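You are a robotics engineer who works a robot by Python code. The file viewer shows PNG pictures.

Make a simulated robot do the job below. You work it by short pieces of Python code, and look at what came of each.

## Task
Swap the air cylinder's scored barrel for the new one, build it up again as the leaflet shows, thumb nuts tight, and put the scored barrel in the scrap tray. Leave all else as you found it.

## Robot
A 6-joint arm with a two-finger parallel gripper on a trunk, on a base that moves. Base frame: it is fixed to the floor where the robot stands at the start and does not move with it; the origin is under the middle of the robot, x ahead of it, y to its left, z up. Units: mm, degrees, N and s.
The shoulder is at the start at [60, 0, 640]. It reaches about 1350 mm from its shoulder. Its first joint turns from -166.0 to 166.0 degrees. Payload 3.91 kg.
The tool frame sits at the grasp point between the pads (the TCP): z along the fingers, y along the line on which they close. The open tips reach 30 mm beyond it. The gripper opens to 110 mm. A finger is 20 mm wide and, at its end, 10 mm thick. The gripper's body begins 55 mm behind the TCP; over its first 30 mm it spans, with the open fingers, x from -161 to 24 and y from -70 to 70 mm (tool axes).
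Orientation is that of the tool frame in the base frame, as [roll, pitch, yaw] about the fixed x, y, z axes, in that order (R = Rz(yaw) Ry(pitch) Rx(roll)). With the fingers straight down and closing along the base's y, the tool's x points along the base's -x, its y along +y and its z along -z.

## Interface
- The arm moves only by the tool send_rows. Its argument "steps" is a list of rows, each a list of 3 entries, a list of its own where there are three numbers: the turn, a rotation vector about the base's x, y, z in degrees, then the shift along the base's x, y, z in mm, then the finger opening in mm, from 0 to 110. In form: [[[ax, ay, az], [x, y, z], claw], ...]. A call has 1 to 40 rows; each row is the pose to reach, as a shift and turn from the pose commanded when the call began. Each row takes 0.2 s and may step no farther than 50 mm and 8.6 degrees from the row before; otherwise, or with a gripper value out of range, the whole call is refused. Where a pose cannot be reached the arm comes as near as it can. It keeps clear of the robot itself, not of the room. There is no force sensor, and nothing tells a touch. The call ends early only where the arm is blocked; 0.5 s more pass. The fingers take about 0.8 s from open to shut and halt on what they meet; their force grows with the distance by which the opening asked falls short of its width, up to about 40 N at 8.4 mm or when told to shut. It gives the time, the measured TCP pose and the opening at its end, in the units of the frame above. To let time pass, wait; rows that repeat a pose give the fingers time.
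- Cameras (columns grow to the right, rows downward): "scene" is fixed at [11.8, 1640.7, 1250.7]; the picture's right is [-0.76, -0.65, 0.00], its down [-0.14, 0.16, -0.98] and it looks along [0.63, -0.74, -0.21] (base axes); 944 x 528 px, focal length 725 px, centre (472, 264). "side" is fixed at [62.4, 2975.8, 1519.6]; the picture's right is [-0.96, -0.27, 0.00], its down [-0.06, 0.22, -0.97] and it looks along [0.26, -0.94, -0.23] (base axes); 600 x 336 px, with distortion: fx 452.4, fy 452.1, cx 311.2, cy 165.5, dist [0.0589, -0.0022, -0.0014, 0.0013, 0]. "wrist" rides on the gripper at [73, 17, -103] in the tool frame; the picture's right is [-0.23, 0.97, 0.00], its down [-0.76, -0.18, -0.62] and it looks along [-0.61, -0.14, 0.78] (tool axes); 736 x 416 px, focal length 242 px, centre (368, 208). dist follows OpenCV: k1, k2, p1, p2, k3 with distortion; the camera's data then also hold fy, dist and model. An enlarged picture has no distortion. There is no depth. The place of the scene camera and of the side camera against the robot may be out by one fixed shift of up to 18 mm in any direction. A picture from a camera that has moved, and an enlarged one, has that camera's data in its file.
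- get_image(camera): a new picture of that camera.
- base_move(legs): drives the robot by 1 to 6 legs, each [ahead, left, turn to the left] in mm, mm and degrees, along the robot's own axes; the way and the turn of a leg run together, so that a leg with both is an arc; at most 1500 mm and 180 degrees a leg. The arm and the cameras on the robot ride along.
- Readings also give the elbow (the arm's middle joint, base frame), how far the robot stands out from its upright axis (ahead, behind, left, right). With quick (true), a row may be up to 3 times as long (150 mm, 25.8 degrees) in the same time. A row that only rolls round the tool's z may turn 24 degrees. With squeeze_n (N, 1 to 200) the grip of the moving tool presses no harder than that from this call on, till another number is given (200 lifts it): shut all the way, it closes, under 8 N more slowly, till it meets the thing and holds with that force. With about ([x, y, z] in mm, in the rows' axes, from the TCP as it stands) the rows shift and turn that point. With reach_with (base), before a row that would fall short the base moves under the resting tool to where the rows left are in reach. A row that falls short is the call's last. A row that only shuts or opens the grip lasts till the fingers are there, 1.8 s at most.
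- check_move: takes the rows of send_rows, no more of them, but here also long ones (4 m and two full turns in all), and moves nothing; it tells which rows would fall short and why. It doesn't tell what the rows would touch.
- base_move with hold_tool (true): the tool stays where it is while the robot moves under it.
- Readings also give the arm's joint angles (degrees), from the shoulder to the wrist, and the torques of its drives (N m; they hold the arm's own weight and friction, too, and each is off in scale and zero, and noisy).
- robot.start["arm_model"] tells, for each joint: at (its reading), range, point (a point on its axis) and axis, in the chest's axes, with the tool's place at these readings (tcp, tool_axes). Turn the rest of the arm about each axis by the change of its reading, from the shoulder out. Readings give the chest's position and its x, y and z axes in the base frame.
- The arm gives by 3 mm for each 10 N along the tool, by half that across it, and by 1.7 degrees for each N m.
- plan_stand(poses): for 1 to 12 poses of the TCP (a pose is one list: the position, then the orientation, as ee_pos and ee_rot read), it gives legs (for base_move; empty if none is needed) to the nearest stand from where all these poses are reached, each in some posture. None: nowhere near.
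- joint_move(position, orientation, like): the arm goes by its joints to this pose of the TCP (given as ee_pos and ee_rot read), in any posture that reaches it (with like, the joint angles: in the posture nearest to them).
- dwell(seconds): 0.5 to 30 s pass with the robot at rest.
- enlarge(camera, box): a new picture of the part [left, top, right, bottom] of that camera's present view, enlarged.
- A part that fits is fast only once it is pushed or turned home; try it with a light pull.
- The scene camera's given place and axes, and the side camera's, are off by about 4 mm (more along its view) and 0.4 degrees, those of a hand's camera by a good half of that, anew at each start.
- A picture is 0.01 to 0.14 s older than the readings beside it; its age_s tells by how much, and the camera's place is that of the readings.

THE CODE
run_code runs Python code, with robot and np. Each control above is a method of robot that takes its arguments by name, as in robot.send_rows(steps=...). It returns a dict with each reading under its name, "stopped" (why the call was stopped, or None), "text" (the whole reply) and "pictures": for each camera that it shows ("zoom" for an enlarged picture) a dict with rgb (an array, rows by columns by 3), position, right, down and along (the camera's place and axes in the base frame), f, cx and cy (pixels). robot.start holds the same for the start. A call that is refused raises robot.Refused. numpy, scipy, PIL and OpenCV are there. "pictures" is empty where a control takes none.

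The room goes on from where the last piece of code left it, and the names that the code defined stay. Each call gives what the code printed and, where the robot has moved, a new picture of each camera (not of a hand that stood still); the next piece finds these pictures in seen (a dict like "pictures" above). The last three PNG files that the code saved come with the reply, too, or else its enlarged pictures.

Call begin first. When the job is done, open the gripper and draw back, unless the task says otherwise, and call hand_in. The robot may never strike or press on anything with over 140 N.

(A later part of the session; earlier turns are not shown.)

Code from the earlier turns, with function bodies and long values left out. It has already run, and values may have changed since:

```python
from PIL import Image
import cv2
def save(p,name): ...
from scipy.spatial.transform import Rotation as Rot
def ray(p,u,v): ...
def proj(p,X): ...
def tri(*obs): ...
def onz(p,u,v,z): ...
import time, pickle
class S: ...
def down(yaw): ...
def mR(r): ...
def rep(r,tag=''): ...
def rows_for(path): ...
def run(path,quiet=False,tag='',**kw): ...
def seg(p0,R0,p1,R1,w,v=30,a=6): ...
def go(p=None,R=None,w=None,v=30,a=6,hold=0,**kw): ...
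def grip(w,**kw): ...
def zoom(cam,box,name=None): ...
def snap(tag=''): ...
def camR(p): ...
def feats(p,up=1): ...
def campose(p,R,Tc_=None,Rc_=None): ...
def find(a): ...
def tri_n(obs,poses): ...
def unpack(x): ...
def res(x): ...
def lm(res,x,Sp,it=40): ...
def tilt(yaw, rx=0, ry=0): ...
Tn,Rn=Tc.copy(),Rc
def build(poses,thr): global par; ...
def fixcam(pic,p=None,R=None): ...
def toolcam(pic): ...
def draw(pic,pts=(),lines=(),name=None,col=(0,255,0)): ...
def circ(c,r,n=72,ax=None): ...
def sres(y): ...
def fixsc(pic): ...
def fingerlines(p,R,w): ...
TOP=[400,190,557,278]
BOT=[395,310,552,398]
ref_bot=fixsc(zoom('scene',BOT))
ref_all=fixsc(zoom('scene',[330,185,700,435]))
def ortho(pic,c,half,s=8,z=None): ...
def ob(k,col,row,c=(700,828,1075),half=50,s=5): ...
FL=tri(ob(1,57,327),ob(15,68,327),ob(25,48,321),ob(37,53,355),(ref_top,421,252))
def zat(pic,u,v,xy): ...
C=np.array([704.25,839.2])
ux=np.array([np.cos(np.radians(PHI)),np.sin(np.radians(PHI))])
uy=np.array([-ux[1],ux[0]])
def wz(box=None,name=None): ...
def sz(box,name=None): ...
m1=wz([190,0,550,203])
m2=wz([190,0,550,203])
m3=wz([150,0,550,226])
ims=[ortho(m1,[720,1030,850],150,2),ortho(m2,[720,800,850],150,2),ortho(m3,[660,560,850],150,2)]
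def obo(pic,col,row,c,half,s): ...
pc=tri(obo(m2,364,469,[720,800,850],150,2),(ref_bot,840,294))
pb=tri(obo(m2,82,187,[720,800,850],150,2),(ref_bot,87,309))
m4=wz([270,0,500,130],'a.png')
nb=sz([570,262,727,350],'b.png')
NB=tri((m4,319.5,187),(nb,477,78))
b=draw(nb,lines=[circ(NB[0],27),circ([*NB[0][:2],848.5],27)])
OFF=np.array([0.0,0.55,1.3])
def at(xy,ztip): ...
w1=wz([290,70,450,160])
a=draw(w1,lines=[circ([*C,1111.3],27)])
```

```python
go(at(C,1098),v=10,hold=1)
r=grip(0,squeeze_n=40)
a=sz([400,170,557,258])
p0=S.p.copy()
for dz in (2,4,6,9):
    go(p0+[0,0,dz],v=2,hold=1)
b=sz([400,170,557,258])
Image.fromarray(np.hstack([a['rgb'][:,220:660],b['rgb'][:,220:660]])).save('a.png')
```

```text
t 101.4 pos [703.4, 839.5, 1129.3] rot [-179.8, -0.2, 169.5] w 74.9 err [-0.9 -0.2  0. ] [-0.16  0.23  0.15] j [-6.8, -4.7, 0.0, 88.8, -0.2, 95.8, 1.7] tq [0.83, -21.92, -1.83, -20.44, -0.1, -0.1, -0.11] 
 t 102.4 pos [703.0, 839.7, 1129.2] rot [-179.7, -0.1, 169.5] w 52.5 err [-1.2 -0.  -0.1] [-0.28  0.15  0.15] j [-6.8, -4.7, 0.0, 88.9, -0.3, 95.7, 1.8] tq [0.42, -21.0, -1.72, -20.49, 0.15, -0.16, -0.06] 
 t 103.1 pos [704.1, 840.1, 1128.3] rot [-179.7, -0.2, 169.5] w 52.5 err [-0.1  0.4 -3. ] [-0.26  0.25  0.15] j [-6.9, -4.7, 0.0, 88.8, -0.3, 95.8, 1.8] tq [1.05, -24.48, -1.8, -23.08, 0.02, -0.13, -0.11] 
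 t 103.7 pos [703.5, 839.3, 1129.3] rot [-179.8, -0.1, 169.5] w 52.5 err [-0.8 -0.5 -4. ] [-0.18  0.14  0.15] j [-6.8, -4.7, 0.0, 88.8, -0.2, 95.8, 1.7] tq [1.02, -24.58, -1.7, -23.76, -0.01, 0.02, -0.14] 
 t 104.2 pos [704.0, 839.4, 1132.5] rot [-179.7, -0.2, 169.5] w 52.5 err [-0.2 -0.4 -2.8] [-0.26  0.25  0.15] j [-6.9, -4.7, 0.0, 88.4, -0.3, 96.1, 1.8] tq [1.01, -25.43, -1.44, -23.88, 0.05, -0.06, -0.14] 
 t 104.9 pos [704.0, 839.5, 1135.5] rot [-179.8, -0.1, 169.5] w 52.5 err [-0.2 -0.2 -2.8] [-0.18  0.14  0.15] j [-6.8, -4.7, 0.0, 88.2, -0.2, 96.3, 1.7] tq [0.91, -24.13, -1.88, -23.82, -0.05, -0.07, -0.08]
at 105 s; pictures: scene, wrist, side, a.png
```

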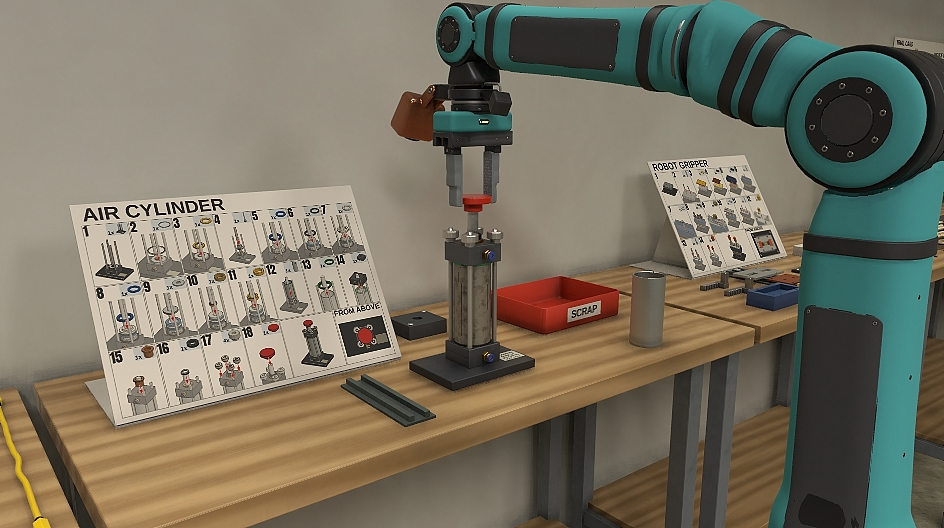

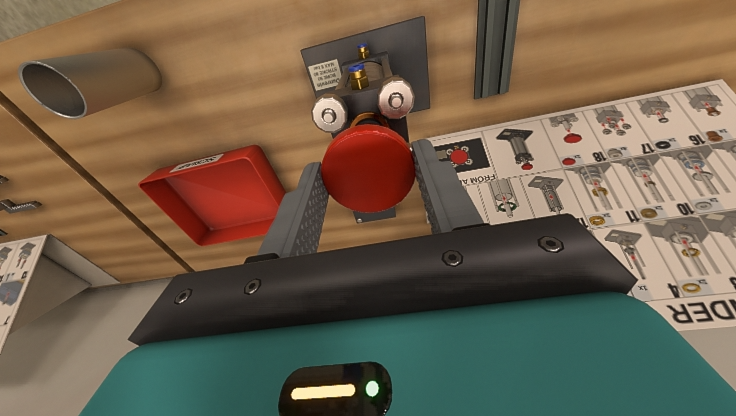

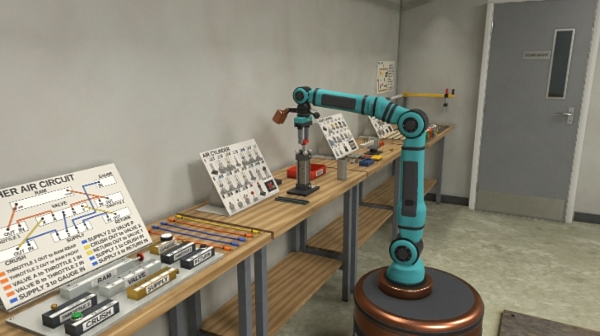

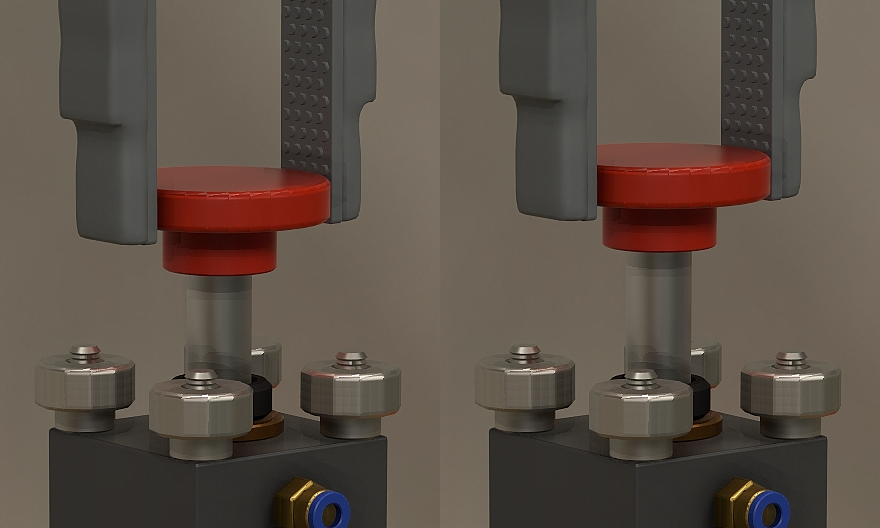

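```python
ims=[]
for dz in (14,20,28):
    go(p0+[0,0,dz],v=2,hold=1);ims.append(sz([400,170,557,258])['rgb'][:,220:660])
Image.fromarray(np.hstack(ims)).save('a.png')
```

```text
t 105.9 pos [703.6, 838.6, 1142.6] rot [-179.9, -0.1, 169.5] w 52.5 err [-0.6 -1.1 -0.7] [-0.08  0.12  0.15] j [-6.7, -4.5, 0.0, 87.2, -0.1, 97.2, 1.6] tq [1.14, -24.48, -1.54, -23.4, -0.03, -0.07, -0.14] 
 t 106.9 pos [703.3, 840.4, 1150.0] rot [-179.8, -0.2, 169.5] w 52.5 err [-1.   0.6  0.7] [-0.16  0.23  0.15] j [-6.8, -4.3, 0.0, 86.4, -0.2, 97.8, 1.7] tq [0.89, -25.05, -1.5, -23.19, -0.01, -0.15, -0.13] 
 t 108.1 pos [704.7, 838.4, 1156.3] rot [-179.9, -0.1, 169.5] w 52.5 err [ 0.5 -1.4 -1. ] [-0.08  0.12  0.15] j [-6.7, -4.2, 0.0, 85.4, -0.1, 98.6, 1.6] tq [0.32, -25.11, -1.67, -23.57, -0.13, 0.02, -0.07]
at 108 s; pictures: scene, wrist, side, a.png
```

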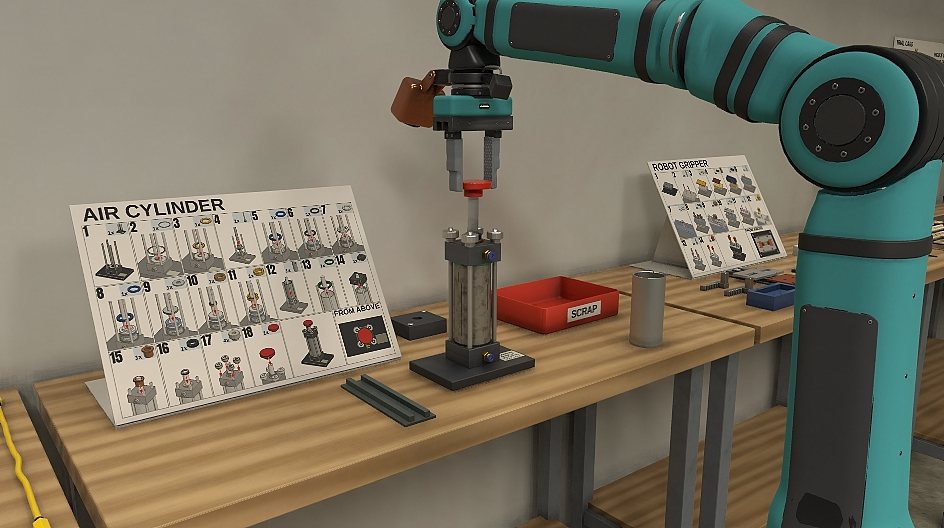

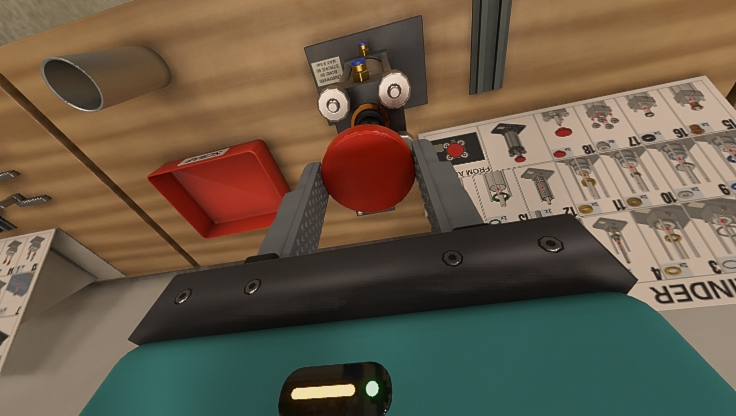

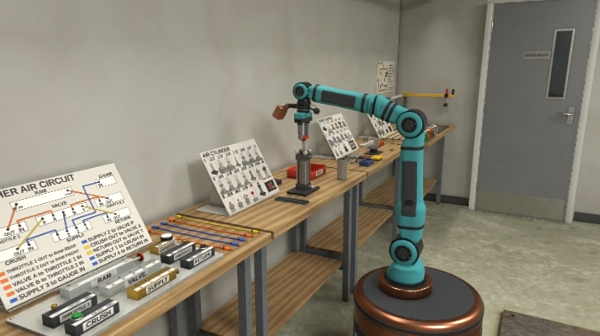

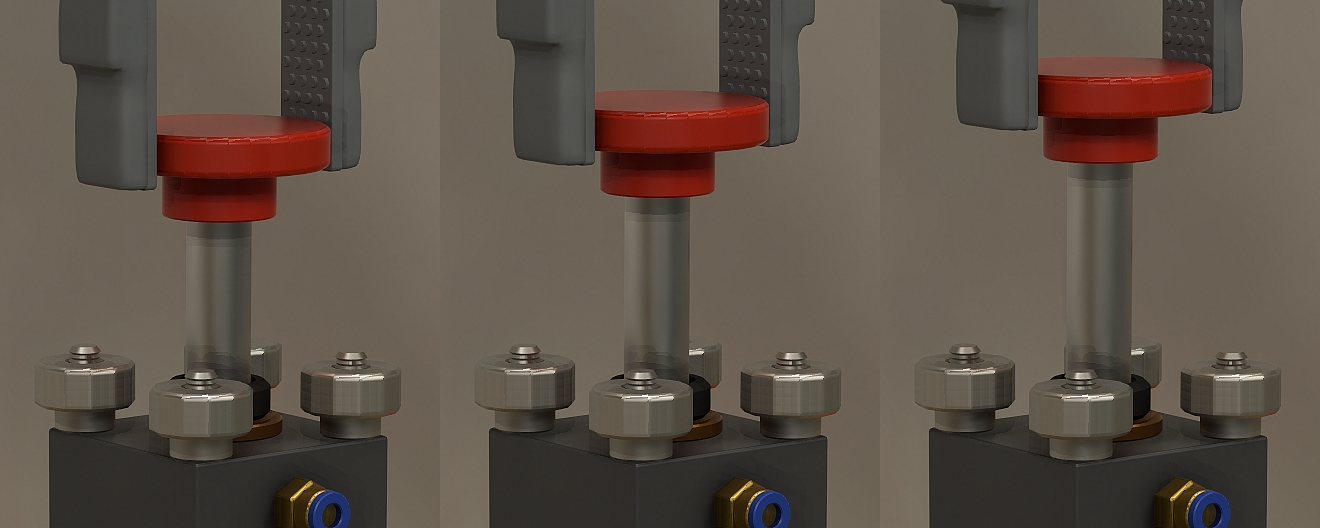

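```python
def fz(r=None):
    r=r or S.last; return r['joint torques'][3]
for dz in (40,50,55,58,61,64):
    r=go(p0+[0,0,dz],v=2.5,hold=1)
    if fz()<-27: break
a=sz([400,140,600,253]);b=sz(BOT)
save(a,'a.png')
Image.fromarray(np.abs(b['rgb'].astype(int)-ref_bot['rgb'].astype(int)).clip(0,60).astype(np.uint8)*4).save('b.png')
```

```text
t 109.4 pos [703.6, 838.5, 1168.1] rot [-179.9, -0.1, 169.5] w 52.5 err [-0.6 -1.2 -1.2] [-0.08  0.12  0.15] j [-6.7, -4.0, 0.0, 84.0, -0.1, 99.8, 1.7] tq [0.81, -24.47, -1.57, -23.43, -0.06, 0.03, -0.13] 
 t 110.5 pos [703.7, 839.4, 1177.7] rot [-179.9, -0.1, 169.5] w 52.5 err [-0.5 -0.4 -1.6] [-0.08  0.12  0.15] j [-6.7, -3.7, 0.0, 82.5, -0.1, 101.0, 1.7] tq [0.4, -25.25, -1.53, -23.03, -0.12, -0.12, -0.07] 
 t 111.4 pos [702.8, 840.1, 1184.2] rot [-179.9, -0.1, 169.5] w 52.5 err [-1.5  0.4 -0.1] [-0.08  0.12  0.15] j [-6.7, -3.6, 0.0, 81.9, -0.1, 101.5, 1.7] tq [0.83, -24.75, -1.73, -22.8, -0.16, -0.01, -0.09] 
 t 112.2 pos [704.2, 839.3, 1186.5] rot [-179.9, -0.1, 169.5] w 52.5 err [-0.  -0.5 -0.8] [-0.08  0.12  0.15] j [-6.7, -3.4, 0.0, 81.3, -0.1, 101.9, 1.7] tq [1.25, -25.38, -1.77, -23.0, 0.01, -0.13, -0.13] 
 t 112.9 pos [703.5, 838.2, 1190.1] rot [-179.9, -0.1, 169.5] w 52.5 err [-0.8 -1.5 -0.2] [-0.08  0.12  0.15] j [-6.7, -3.3, 0.0, 81.0, -0.1, 102.2, 1.7] tq [0.88, -24.73, -1.68, -23.09, -0.05, 0.04, -0.13] 
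 t 114.1 pos [703.2, 840.4, 1192.1] rot [-179.9, -0.1, 169.5] w 52.5 err [-1.   0.6 -1.2] [-0.08  0.12  0.15] j [-6.8, -3.2, 0.0, 80.5, -0.1, 102.5, 1.7] tq [0.34, -23.05, -1.63, -20.29, -0.08, -0.1, -0.07]
at 114 s; pictures: scene, wrist, side, a.png, b.png
```

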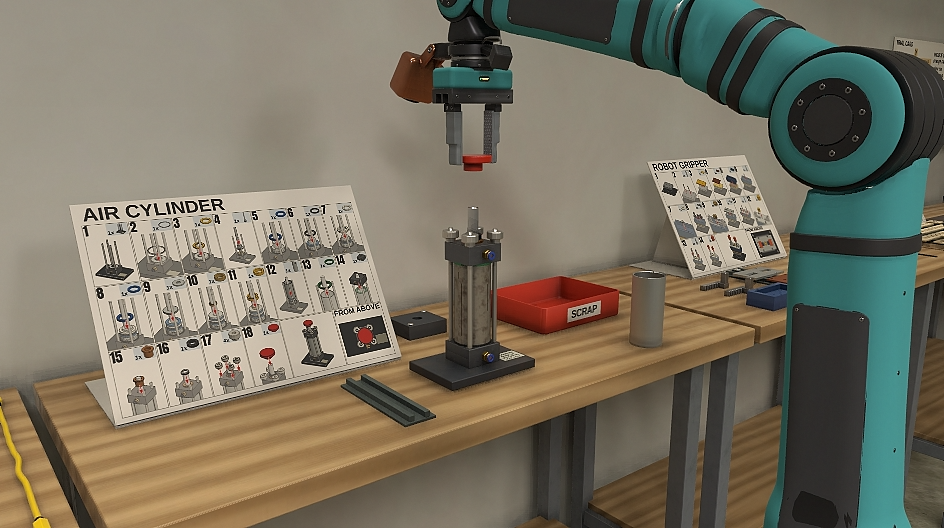

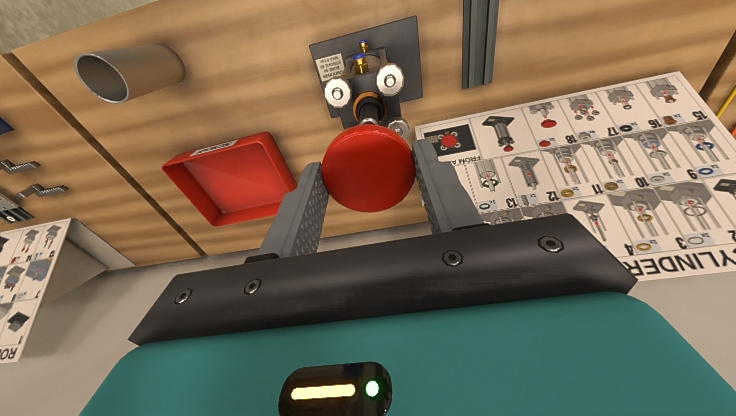

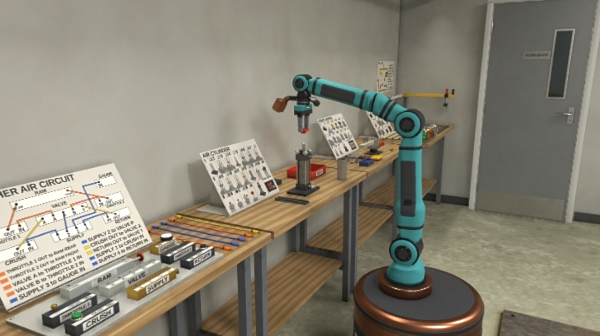

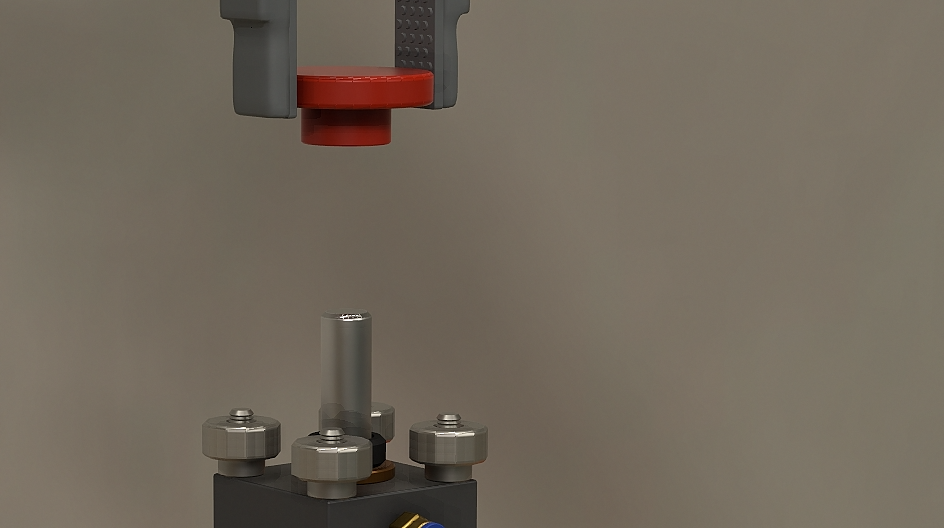

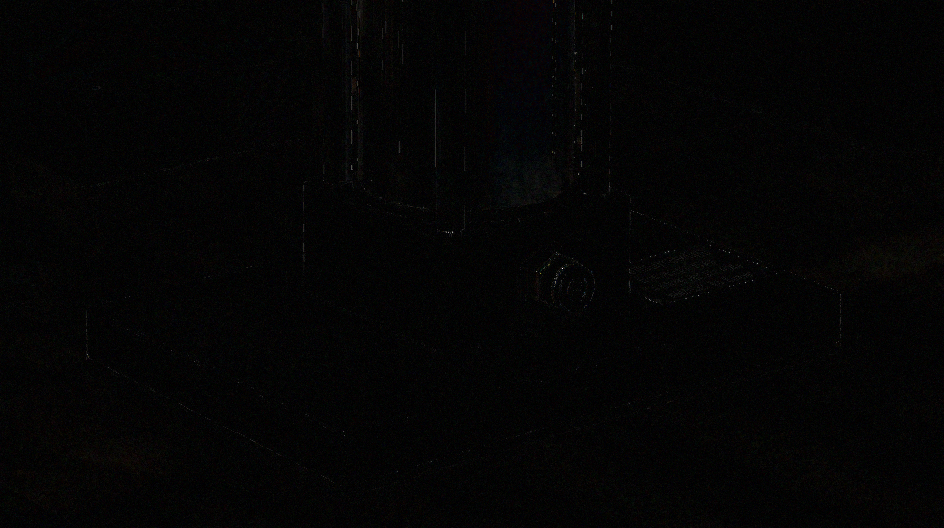

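```python
print('rod top',zat(a,321,315,C),zat(a,371,315,C))
print('knob bottom',zat(a,302,141,C),zat(a,391,141,C),'knob top',zat(a,434,73,C))
tp=S.p.copy()
knob_in_hand=wz([290,110,450,200]);
TZ=848.3
KN=np.array([760.,1245.])
zb=zat(a,391,141,C)[0]; drop=S.p[2]-zb; print('cmd z minus knob bottom',drop)
go([760,1245,1190],v=40)
go([760,1245,TZ+drop+12],v=40,hold=1)
b=sz([140,340,340,452],'a.png')
```

```text
rod top (np.float64(1100.3), -7.4) (np.float64(1100.3), 8.4)
knob bottom (np.float64(1154.9), -13.3) (np.float64(1155.0), 14.5) knob top (np.float64(1176.1), 27.8)
cmd z minus knob bottom 38.299999999999955
 t 116.8 pos [757.6, 1243.8, 1188.9] rot [-179.9, -0.1, 169.5] w 52.5 err [-2.4 -1.2 -1.1] [-0.08  0.12  0.15] j [-44.3, 9.9, 0.0, 65.6, -0.2, 104.3, 39.3] tq [0.95, -35.17, -1.63, -19.72, -0.15, -0.05, -0.07] 
 t 118.9 pos [757.4, 1243.7, 897.0] rot [-179.9, -0.1, 169.5] w 52.5 err [-2.6 -1.3 -1.6] [-0.08  0.12  0.15] j [-44.3, 8.2, 0.0, 98.8, -0.1, 72.9, 39.3] tq [1.17, -34.97, -1.68, -20.99, -0.12, -0.12, -0.13]
at 119 s; pictures: scene, wrist, side, a.png
```

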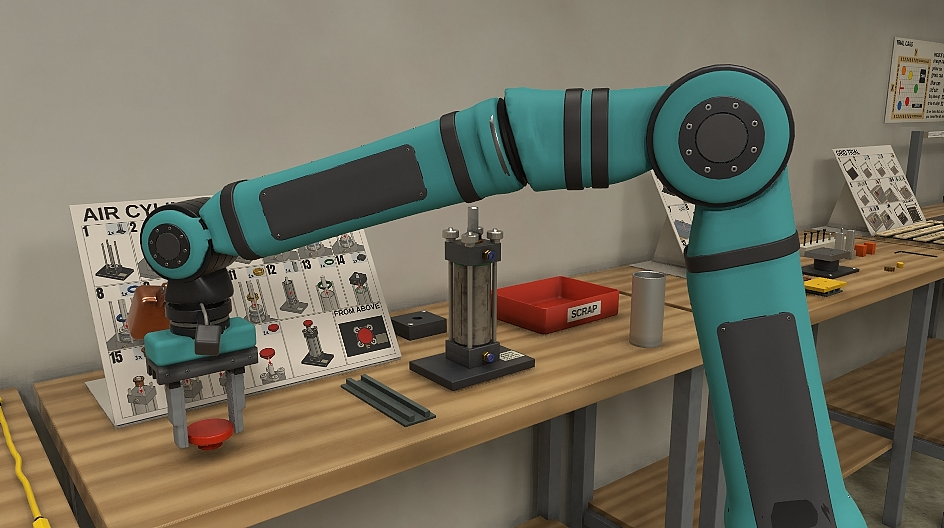

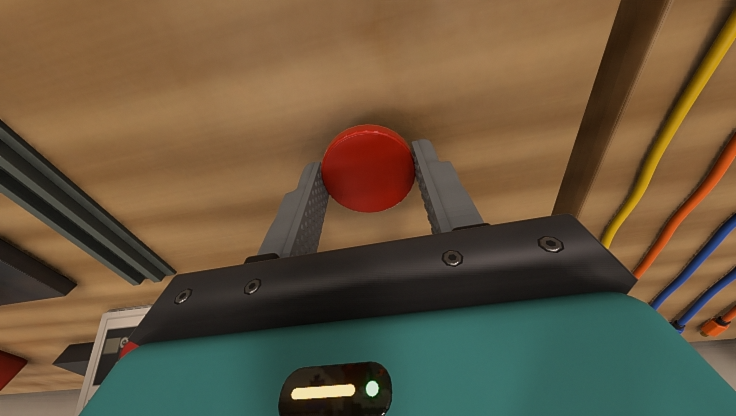

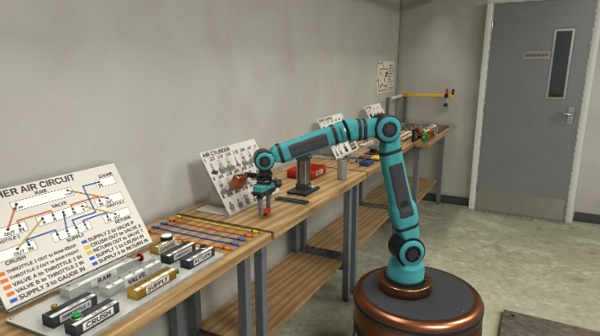

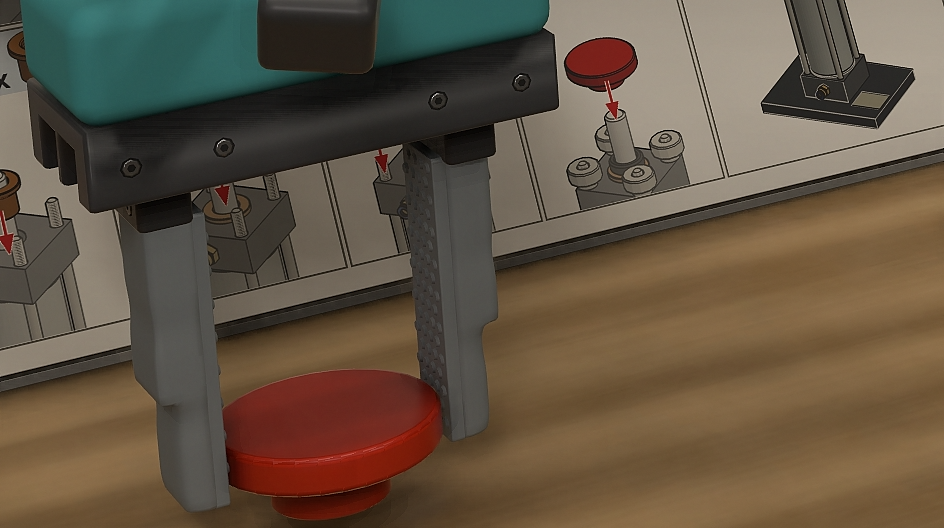

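```python
def touch(zmin,step=0.7,thr=1.0,quiet=True,hold=1):
    "step down until the elbow torque drops by thr"
    base=[];out=[]
    while S.p[2]>zmin+1e-6:
        r=go([S.p[0],S.p[1],max(zmin,S.p[2]-step)],quiet=True,hold=hold)
        q=fz(r);out.append((round(S.p[2],1),r['ee_pos'][2],q))
        if len(base)>=2 and q-np.median(base)>thr: print('touch',out);return True
        base.append(q)
    print('no touch',out);return False
go([760,1245,893],v=3,quiet=True)
touch(884)
```

```text
touch [(np.float64(892.3), 892.0, -21.06), (np.float64(891.6), 890.4, -20.91), (np.float64(890.9), 889.6, -20.79), (np.float64(890.2), 889.3, -20.73), (np.float64(889.5), 889.3, -20.72), (np.float64(888.8), 889.3, -19.19)]
at 123 s; pictures: scene, wrist, side
```

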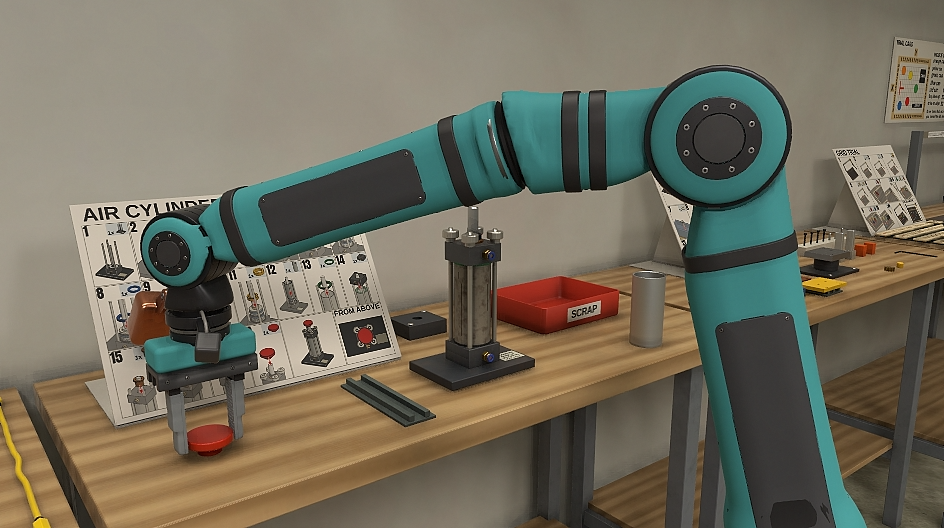

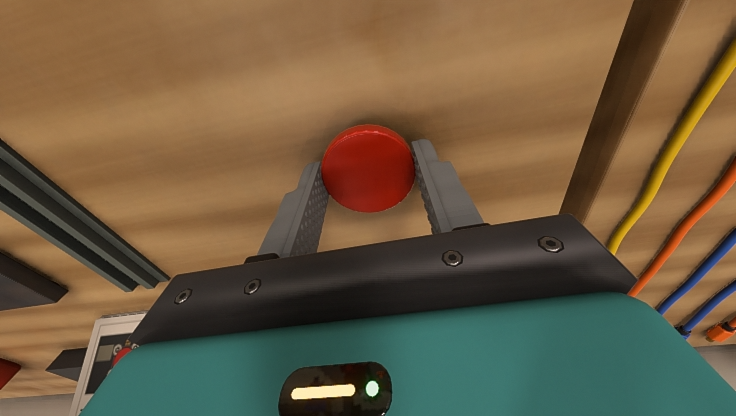

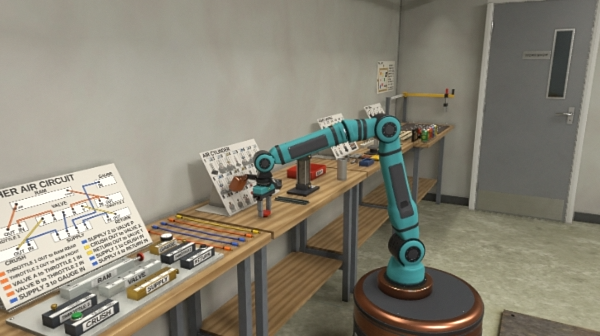

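```python
knob_place=(S.p.copy(),S.R)
go(S.p+[0,0,0.5],quiet=True)
grip(75);go(S.p+[0,0,40],v=15,quiet=True)
go([760,1245,1160],v=45,quiet=True)
NUT={'FL':C-23.5*ux+23.5*uy,'FR':C-23.5*ux-23.5*uy,'BL':C+23.5*ux+23.5*uy,'BR':C+23.5*ux-23.5*uy}
YAW={'FL':124.35,'BR':124.35,'FR':214.35,'BL':214.35}
print(NUT)
go(at(NUT['FL'],1130),YAW['FL'],w=32,v=40,quiet=True)
go(at(NUT['FL'],1074),v=15,hold=1)
WB=[300,100,440,179]
w1=wz(WB,'a.png');s1=sz(TOP,'b.png')
def showo(pic,xy,z,half=20,s=12,rs=(4,12.5)):
    im=ortho(pic,[xy[0],xy[1],z],half,s).copy();n=im.shape[0]
    for r_ in rs: cv2.circle(im,(int(n/2*16-8),int(n/2*16-8)),int(r_*s*16),(0,255,0),1,cv2.LINE_AA,4)
    return im
print(w1['tp'],w1['tp']+w1['tR'].apply([0,0,30]))
Image.fromarray(np.hstack([showo(w1,NUT['FL'],1068.4),showo(w1,NUT['FL'],1065.3),showo(w1,C,1100.5,rs=(8,))])).save('c.png')
```

```text
t 123.8 pos [760.2, 1245.1, 887.5] rot [-179.7, -0.2, 169.5] w 74.8 err [ 0.2  0.1 -1.8] [-0.26  0.25  0.15] j [-44.3, 8.6, 0.0, 99.2, -0.2, 72.3, 39.4] tq [0.65, -35.29, -1.52, -20.41, -0.11, -0.09, -0.14] 
{'FL': array([685.49781325, 866.63821226]), 'FR': array([676.81178774, 820.44781325]), 'BL': array([731.68821226, 857.95218675]), 'BR': array([723.00218675, 811.76178774])}
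 t 130.6 pos [685.6, 866.5, 1104.0] rot [180.0, -0.3, 124.4] w 32.3 err [ 0.1 -0.7 -1.3] [0.25 0.17 0.05] j [-9.3, -7.1, 0.0, 93.9, 0.2, 93.3, 49.3] tq [0.34, -19.38, -1.64, -20.66, -0.25, -0.08, -0.08] 
[ 686.11015775  866.57439922 1104.07249671] [ 686.01369646  866.70070916 1074.07291769]
at 131 s; pictures: scene, wrist, side, a.png, b.png, c.png
```

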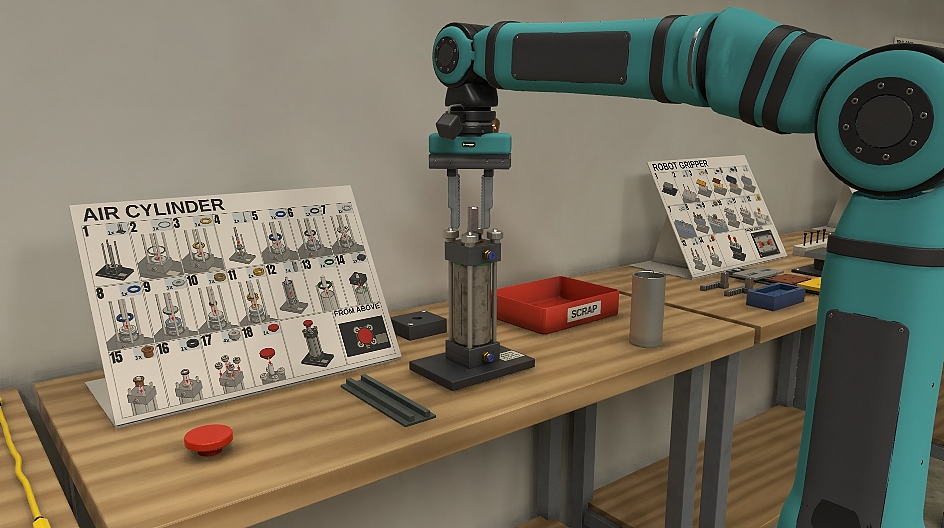

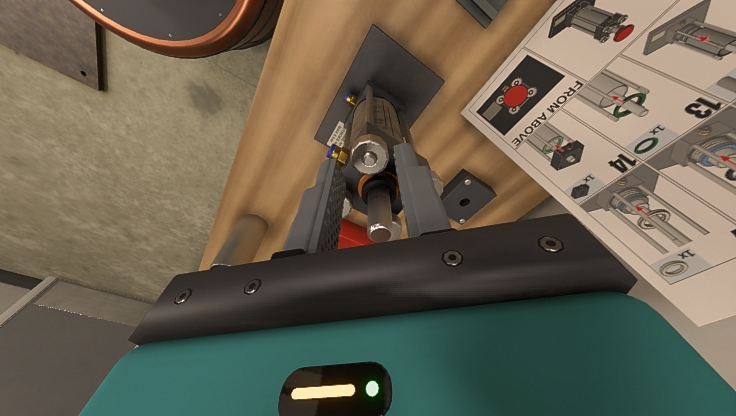

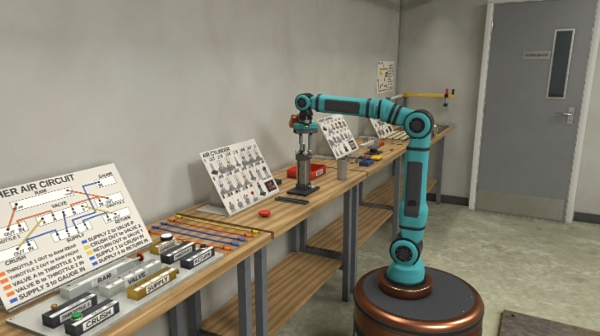

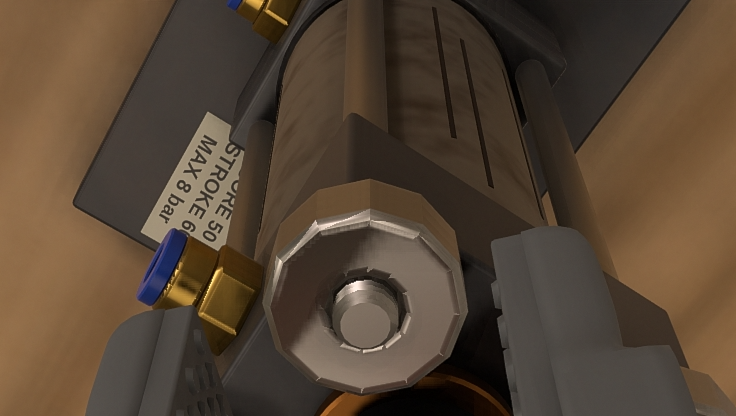

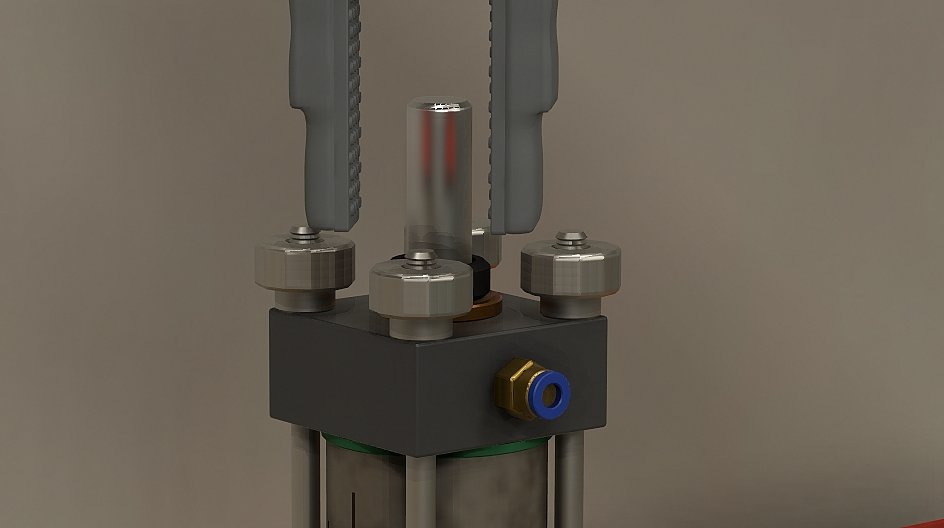

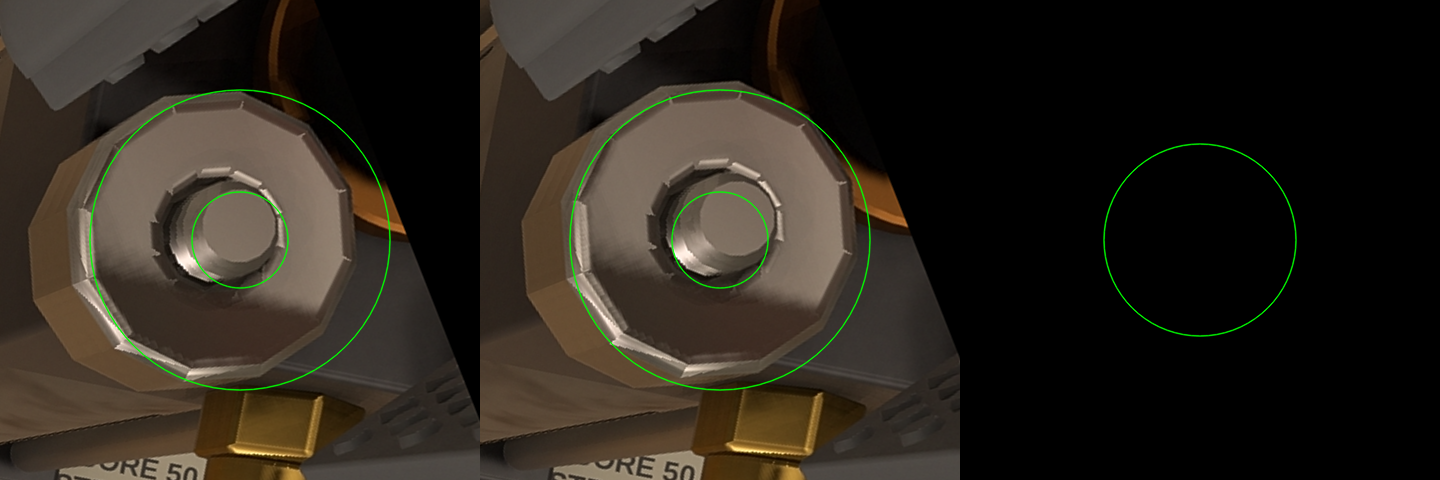

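```python
go(R=94.35,a=15,quiet=True)
go(at(NUT['FL'],1054.8),v=6,w=31,hold=1)
s0=sz(TOP)
r=grip(0,squeeze_n=40)
for y in (98,102,108,116,130,154.35):
    go(R=y,a=4,hold=1)
s1=sz(TOP);w1=wz([300,130,440,209],'b.png')
Image.fromarray(np.hstack([s0['rgb'][:,220:660],s1['rgb'][:,220:660]])).save('a.png')
```

```text
t 132.8 pos [685.0, 866.5, 1085.0] rot [-179.9, 0.0, 94.2] w 31.2 err [-0.5 -0.7 -1.1] [-0.01  0.1  -0.15] j [-9.3, -7.4, 0.0, 96.1, 0.0, 91.3, 79.5] tq [0.19, -19.19, -1.73, -20.67, -0.31, 0.02, -0.06] 
 t 133.3 pos [686.3, 867.7, 1086.3] rot [-179.9, 0.0, 94.3] w 22.8 err [0.8 0.5 0.2] [-0.01  0.1  -0.05] j [-9.4, -7.4, 0.0, 96.0, 0.0, 91.2, 79.6] tq [0.02, -19.62, -1.69, -20.34, 0.08, 0.73, -0.09] 
 t 134.0 pos [686.3, 867.9, 1086.3] rot [-179.9, 0.0, 98.0] w 22.5 err [0.8 0.7 0.2] [-0.01  0.1  -0.  ] j [-9.4, -7.4, 0.0, 96.0, 0.0, 91.2, 75.9] tq [0.2, -19.62, -1.72, -20.19, -0.32, 0.47, -0.07] 
 t 134.6 pos [686.3, 867.9, 1086.2] rot [-179.8, 0.0, 101.6] w 22.3 err [0.8 0.7 0.1] [-0.04  0.2  -0.4 ] j [-9.4, -7.4, 0.0, 96.0, -0.1, 91.2, 72.3] tq [0.45, -19.87, -1.84, -20.05, -0.16, 0.41, -0.38] 
 t 135.4 pos [686.3, 867.9, 1086.3] rot [-179.9, 0.1, 107.2] w 22.3 err [0.8 0.7 0.2] [-0.13  0.07 -0.8 ] j [-9.4, -7.4, 0.0, 96.0, -0.1, 91.2, 66.6] tq [0.28, -18.99, -1.83, -20.45, -0.2, 0.51, -0.45] 
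 t 136.3 pos [686.3, 867.9, 1086.3] rot [-180.0, 0.0, 115.9] w 22.3 err [0.8 0.7 0.2] [-0.   0.  -0.1] j [-9.4, -7.4, 0.0, 96.0, -0.1, 91.2, 57.8] tq [0.83, -19.51, -1.63, -20.28, -0.19, 0.37, -0.16] 
 t 137.4 pos [686.4, 867.9, 1086.3] rot [180.0, 0.0, 129.8] w 22.3 err [0.9 0.7 0.2] [ 0.   0.  -0.2] j [-9.4, -7.4, 0.0, 96.0, -0.1, 91.2, 44.1] tq [0.87, -19.6, -1.77, -20.22, -0.1, 0.42, -0.15] 
 t 139.2 pos [686.4, 868.0, 1086.4] rot [179.9, 0.0, 154.2] w 22.3 err [0.9 0.8 0.3] [ 0.09 -0.04 -0.15] j [-9.4, -7.4, 0.0, 96.1, -0.1, 91.1, 19.7] tq [1.07, -19.9, -1.51, -20.36, -0.07, 0.35, -0.13]
at 139 s; pictures: scene, wrist, side, b.png, a.png
```

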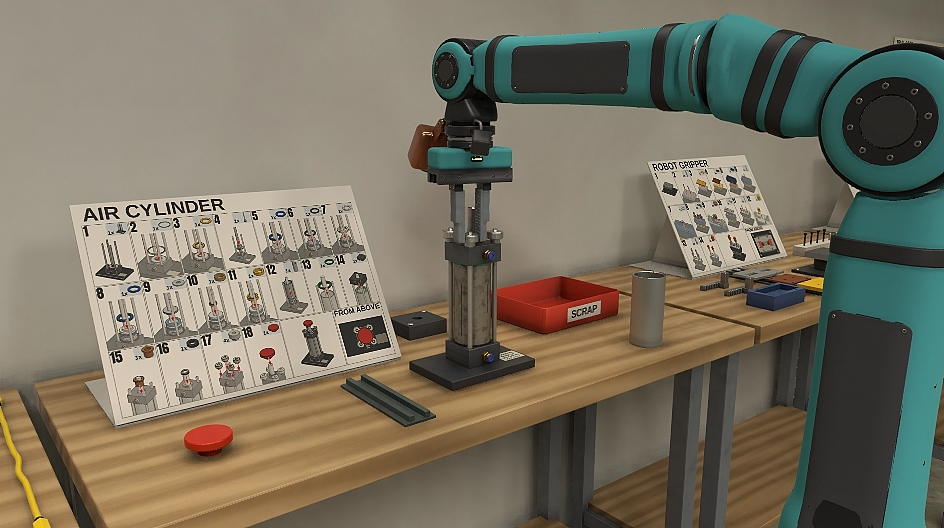

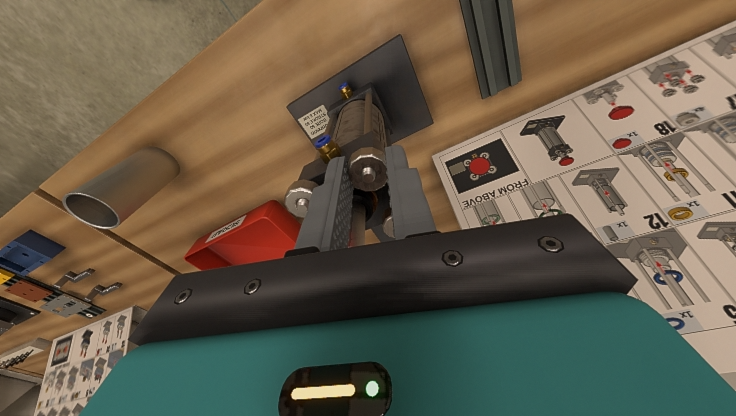

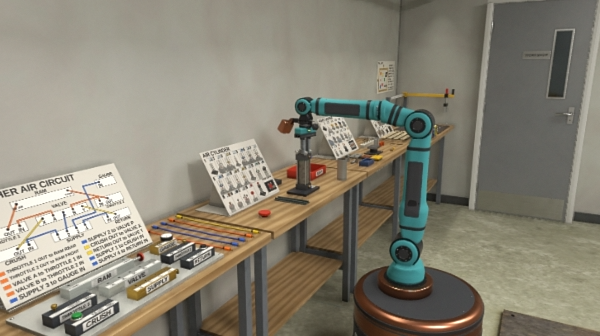

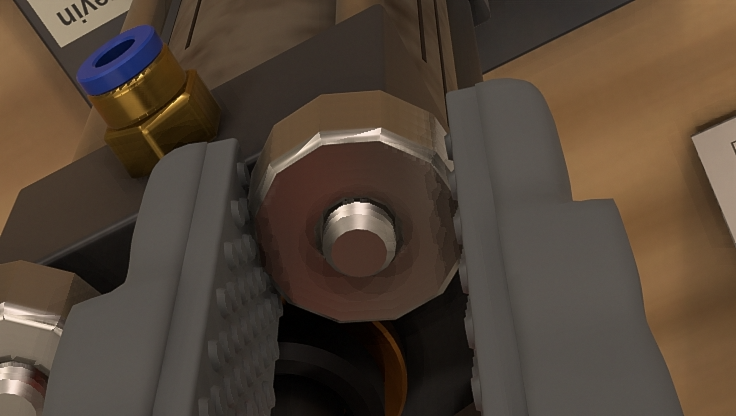

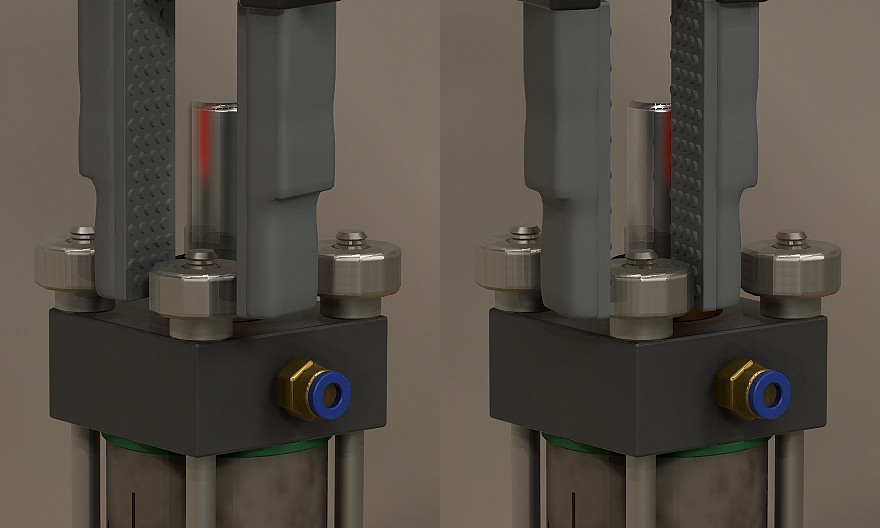

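```python
def roll(yaw,p=None,a=20,**kw):
    return go(p,yaw,a=a,quiet=True,**kw)
def stroke(name,y0,y1,dz=0.0,wo=30,sq=40,a=20):
    "open, go to yaw y0, shut, turn to y1 while rising dz"
    grip(wo,quiet=True); roll(y0,a=24)
    r0=grip(0,quiet=True,squeeze_n=sq)
    r=roll(y1,a=a)
    if dz: r=go(S.p+[0,0,dz],quiet=True)
    return r0,r
def brief(r0,r): return f"w {r0['width']}/{r['width']} z {S.p[2]:.1f} err {(np.array(r['ee_pos'])-S.p).round(1)} tq {r['joint torques'][3:]}"
t0=time.time();ims=[]
for k in range(6):
    r0,r=stroke('FL',94.35,154.35);print(brief(r0,r))
    if k in (2,5): ims.append(sz(TOP)['rgb'][150:400,300:560])
ims=[s1['rgb'][150:400,300:560]]+ims
Image.fromarray(np.hstack(ims)).resize((1560,500),Image.BICUBIC).save('a.png');print(time.time()-t0,r['time'])
```

```text
w 23.6/23.4 z 1086.1 err [0.1 0.  0.5] tq [-20.36, -0.51, 0.76, -0.08]
w 23.5/23.5 z 1086.1 err [ 0.5 -0.1  0.3] tq [-19.89, -0.03, 0.31, -0.06]
w 22.2/22.2 z 1086.1 err [ 0.2 -0.1  0.1] tq [-19.17, -0.04, 1.4, 0.04]
w 23.3/23.3 z 1086.1 err [ 0.8  0.  -0.4] tq [-20.32, -0.04, 0.33, -0.11]
w 23.6/23.6 z 1086.1 err [-0.3 -1.3 -0.2] tq [-19.69, -0.45, 0.77, -0.11]
w 22.5/22.5 z 1086.1 err [ 0.5 -1.3 -0.3] tq [-20.52, -0.23, 0.49, -0.13]
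66.35303807258606 160.6
at 161 s; pictures: scene, wrist, side, a.png
```

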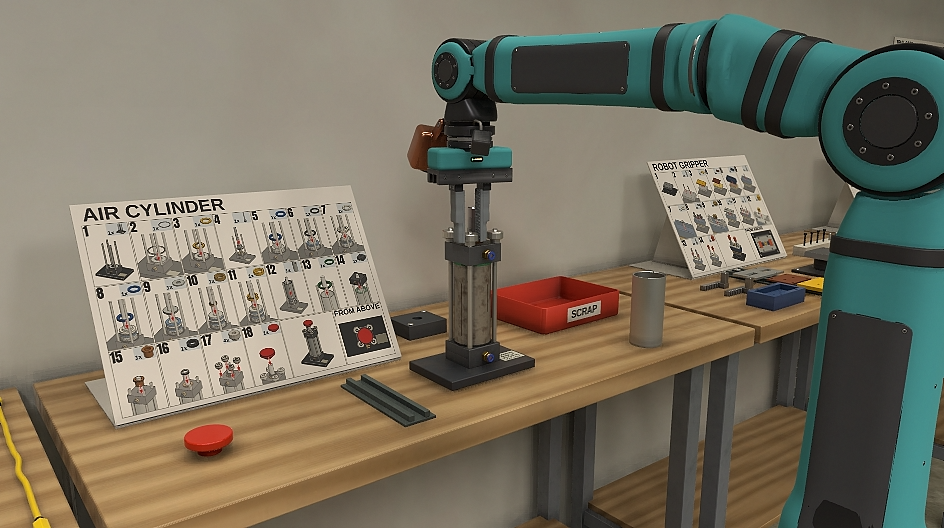

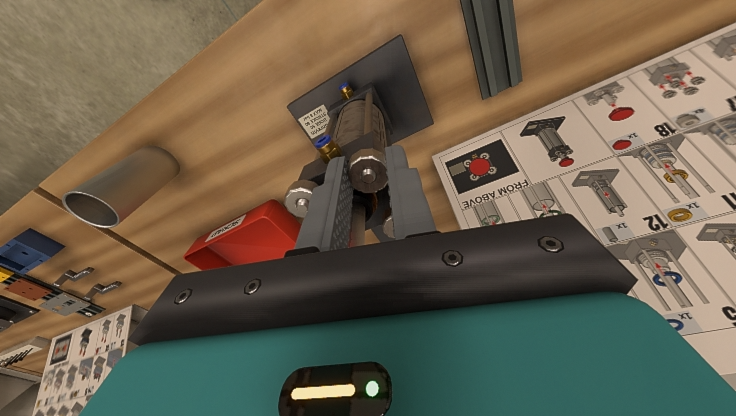

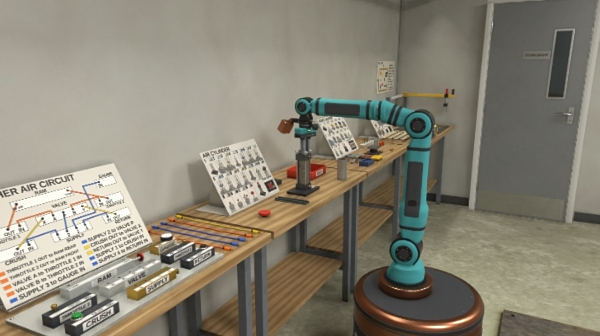

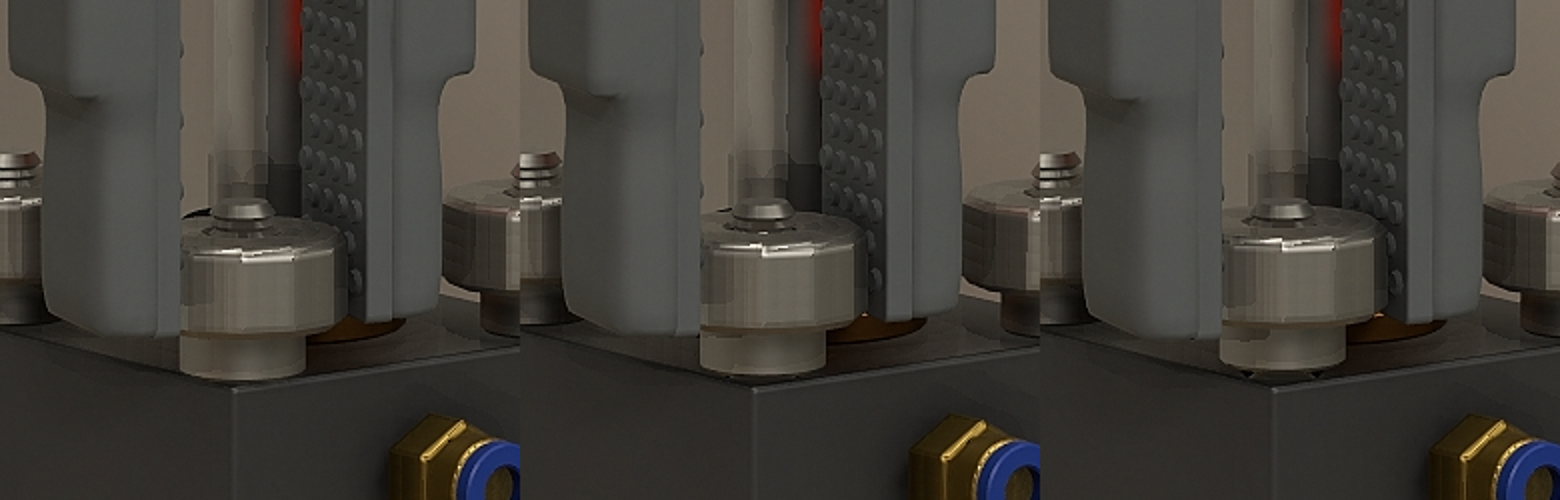

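```python
PITCH=1.25
RISE={'FL':1.42,'FR':0.,'BL':0.,'BR':0.}
ADJ={k:np.array([0.4,0.0]) for k in NUT}
def npos(n,rise,ex=0): return at(NUT[n]+ADJ[n],1055.3+rise+ex)
def multi(items,**kw):
    "items: (p,yaw,w,rows)"
    path=[];p,R=S.p,S.R
    for q,yaw,w,a,hold in items:
        s=seg(p,R,q,down(yaw),w,30,a);path+=s+[s[-1]]*hold;p,R=s[-1][0],s[-1][1]
    return run(path,quiet=True,**kw)
def cyaw(): return S.R.as_euler('xyz',degrees=True)[2]
def unscrew(n,nmax,test=True,tmax=200):
    t0=time.time()
    for k in range(nmax):
        h=37.5 if RISE[n]<8 else 49
        y0,y1=YAW[n]-h,YAW[n]+h;dz=PITCH*2*h/360
        p=npos(n,RISE[n])
        ra=multi([(S.p,cyaw(),30,24,0),(S.p,y0,30,24,0)])
        if np.linalg.norm(S.p-p)>0.01: ra=go(p,quiet=True)
        r=multi([(p,y0,0,24,0),(p,y1,0,20,0)],squeeze_n=40)
        RISE[n]+=dz
        msg=f"{n} rise {RISE[n]:.2f} w {r['width']} e {(np.array(r['ee_pos'])-S.p).round(1)} free {fz(ra)} tq {r['joint torques'][3:]}"
        if test:
            r2=go(npos(n,RISE[n],1.6),quiet=True)
            d=fz(r2)-fz(ra);msg+=f" pull {d:.2f}"
            if d>-0.9:
                r2=go(npos(n,RISE[n],2.8),quiet=True);d=fz(r2)-fz(ra);msg+=f" pull2 {d:.2f}"
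                if d>-1.2: print(msg,'FREE?');return True
        print(msg)
        if not 20<r['width']<25 or time.time()-t0>tmax: break
    return False
unscrew('FL',14)
s1=sz(TOP,'a.png')
```

```text
FL rise 1.68 w 23.6 e [-0.4 -0.4  0.2] free -21.05 tq [-20.28, -0.07, 0.35, -0.07] pull -2.33
FL rise 1.94 w 22.2 e [-0.1 -1.5  0.7] free -20.62 tq [-19.03, -0.29, 0.38, -0.12] pull -1.17
FL rise 2.20 w 23.2 e [-0.5 -0.3 -0.5] free -20.59 tq [-20.06, -0.02, 0.37, -0.14] pull -2.62
FL rise 2.46 w 23.6 e [ 1.9 -1.5 -0.7] free -20.56 tq [-20.06, -0.13, 0.42, -0.12] pull -2.73
FL rise 2.72 w 22.3 e [-0.1 -0.7  0.7] free -20.55 tq [-20.26, 0.1, 0.18, -0.1] pull -1.41
FL rise 2.98 w 23.6 e [-0.3 -0.2  0.6] free -20.64 tq [-18.59, 0.03, 0.27, -0.05] pull -1.00
FL rise 3.24 w 23.9 e [ 0.1 -0.6 -0.8] free -20.39 tq [-20.0, -0.21, 0.45, -0.15] pull -0.61 pull2 -2.13
FL rise 3.50 w 22.1 e [-0.3 -0.6 -0.7] free -20.55 tq [-19.68, -0.5, 0.98, -0.05] pull -1.21
FL rise 3.76 w 23.5 e [ 0.6 -0.7  0.3] free -20.55 tq [-19.63, -0.61, 0.77, -0.13] pull -0.53 pull2 -4.02
FL rise 4.02 w 23.6 e [-1.1 -0.7  0.9] free -20.56 tq [-18.9, -0.02, 0.17, -0.13] pull -1.13
FL rise 4.28 w 22.0 e [ 0.6 -1.  -0.7] free -20.56 tq [-18.99, -0.05, 1.37, -0.14] pull -2.61
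FL rise 4.54 w 23.7 e [-0.2 -1.2 -0.1] free -20.52 tq [-20.09, -0.02, 0.3, -0.15] pull -2.82
FL rise 4.81 w 23.4 e [ 0.4  0.3 -0.2] free -20.54 tq [-18.75, -0.09, 0.35, -0.05] pull -1.22
FL rise 5.07 w 21.8 e [-1.4 -1.2  1.2] free -20.54 tq [-20.62, -0.13, -0.09, -0.02] pull -0.62 pull2 -0.88 FREE?
at 226 s; pictures: scene, wrist, side, a.png
```

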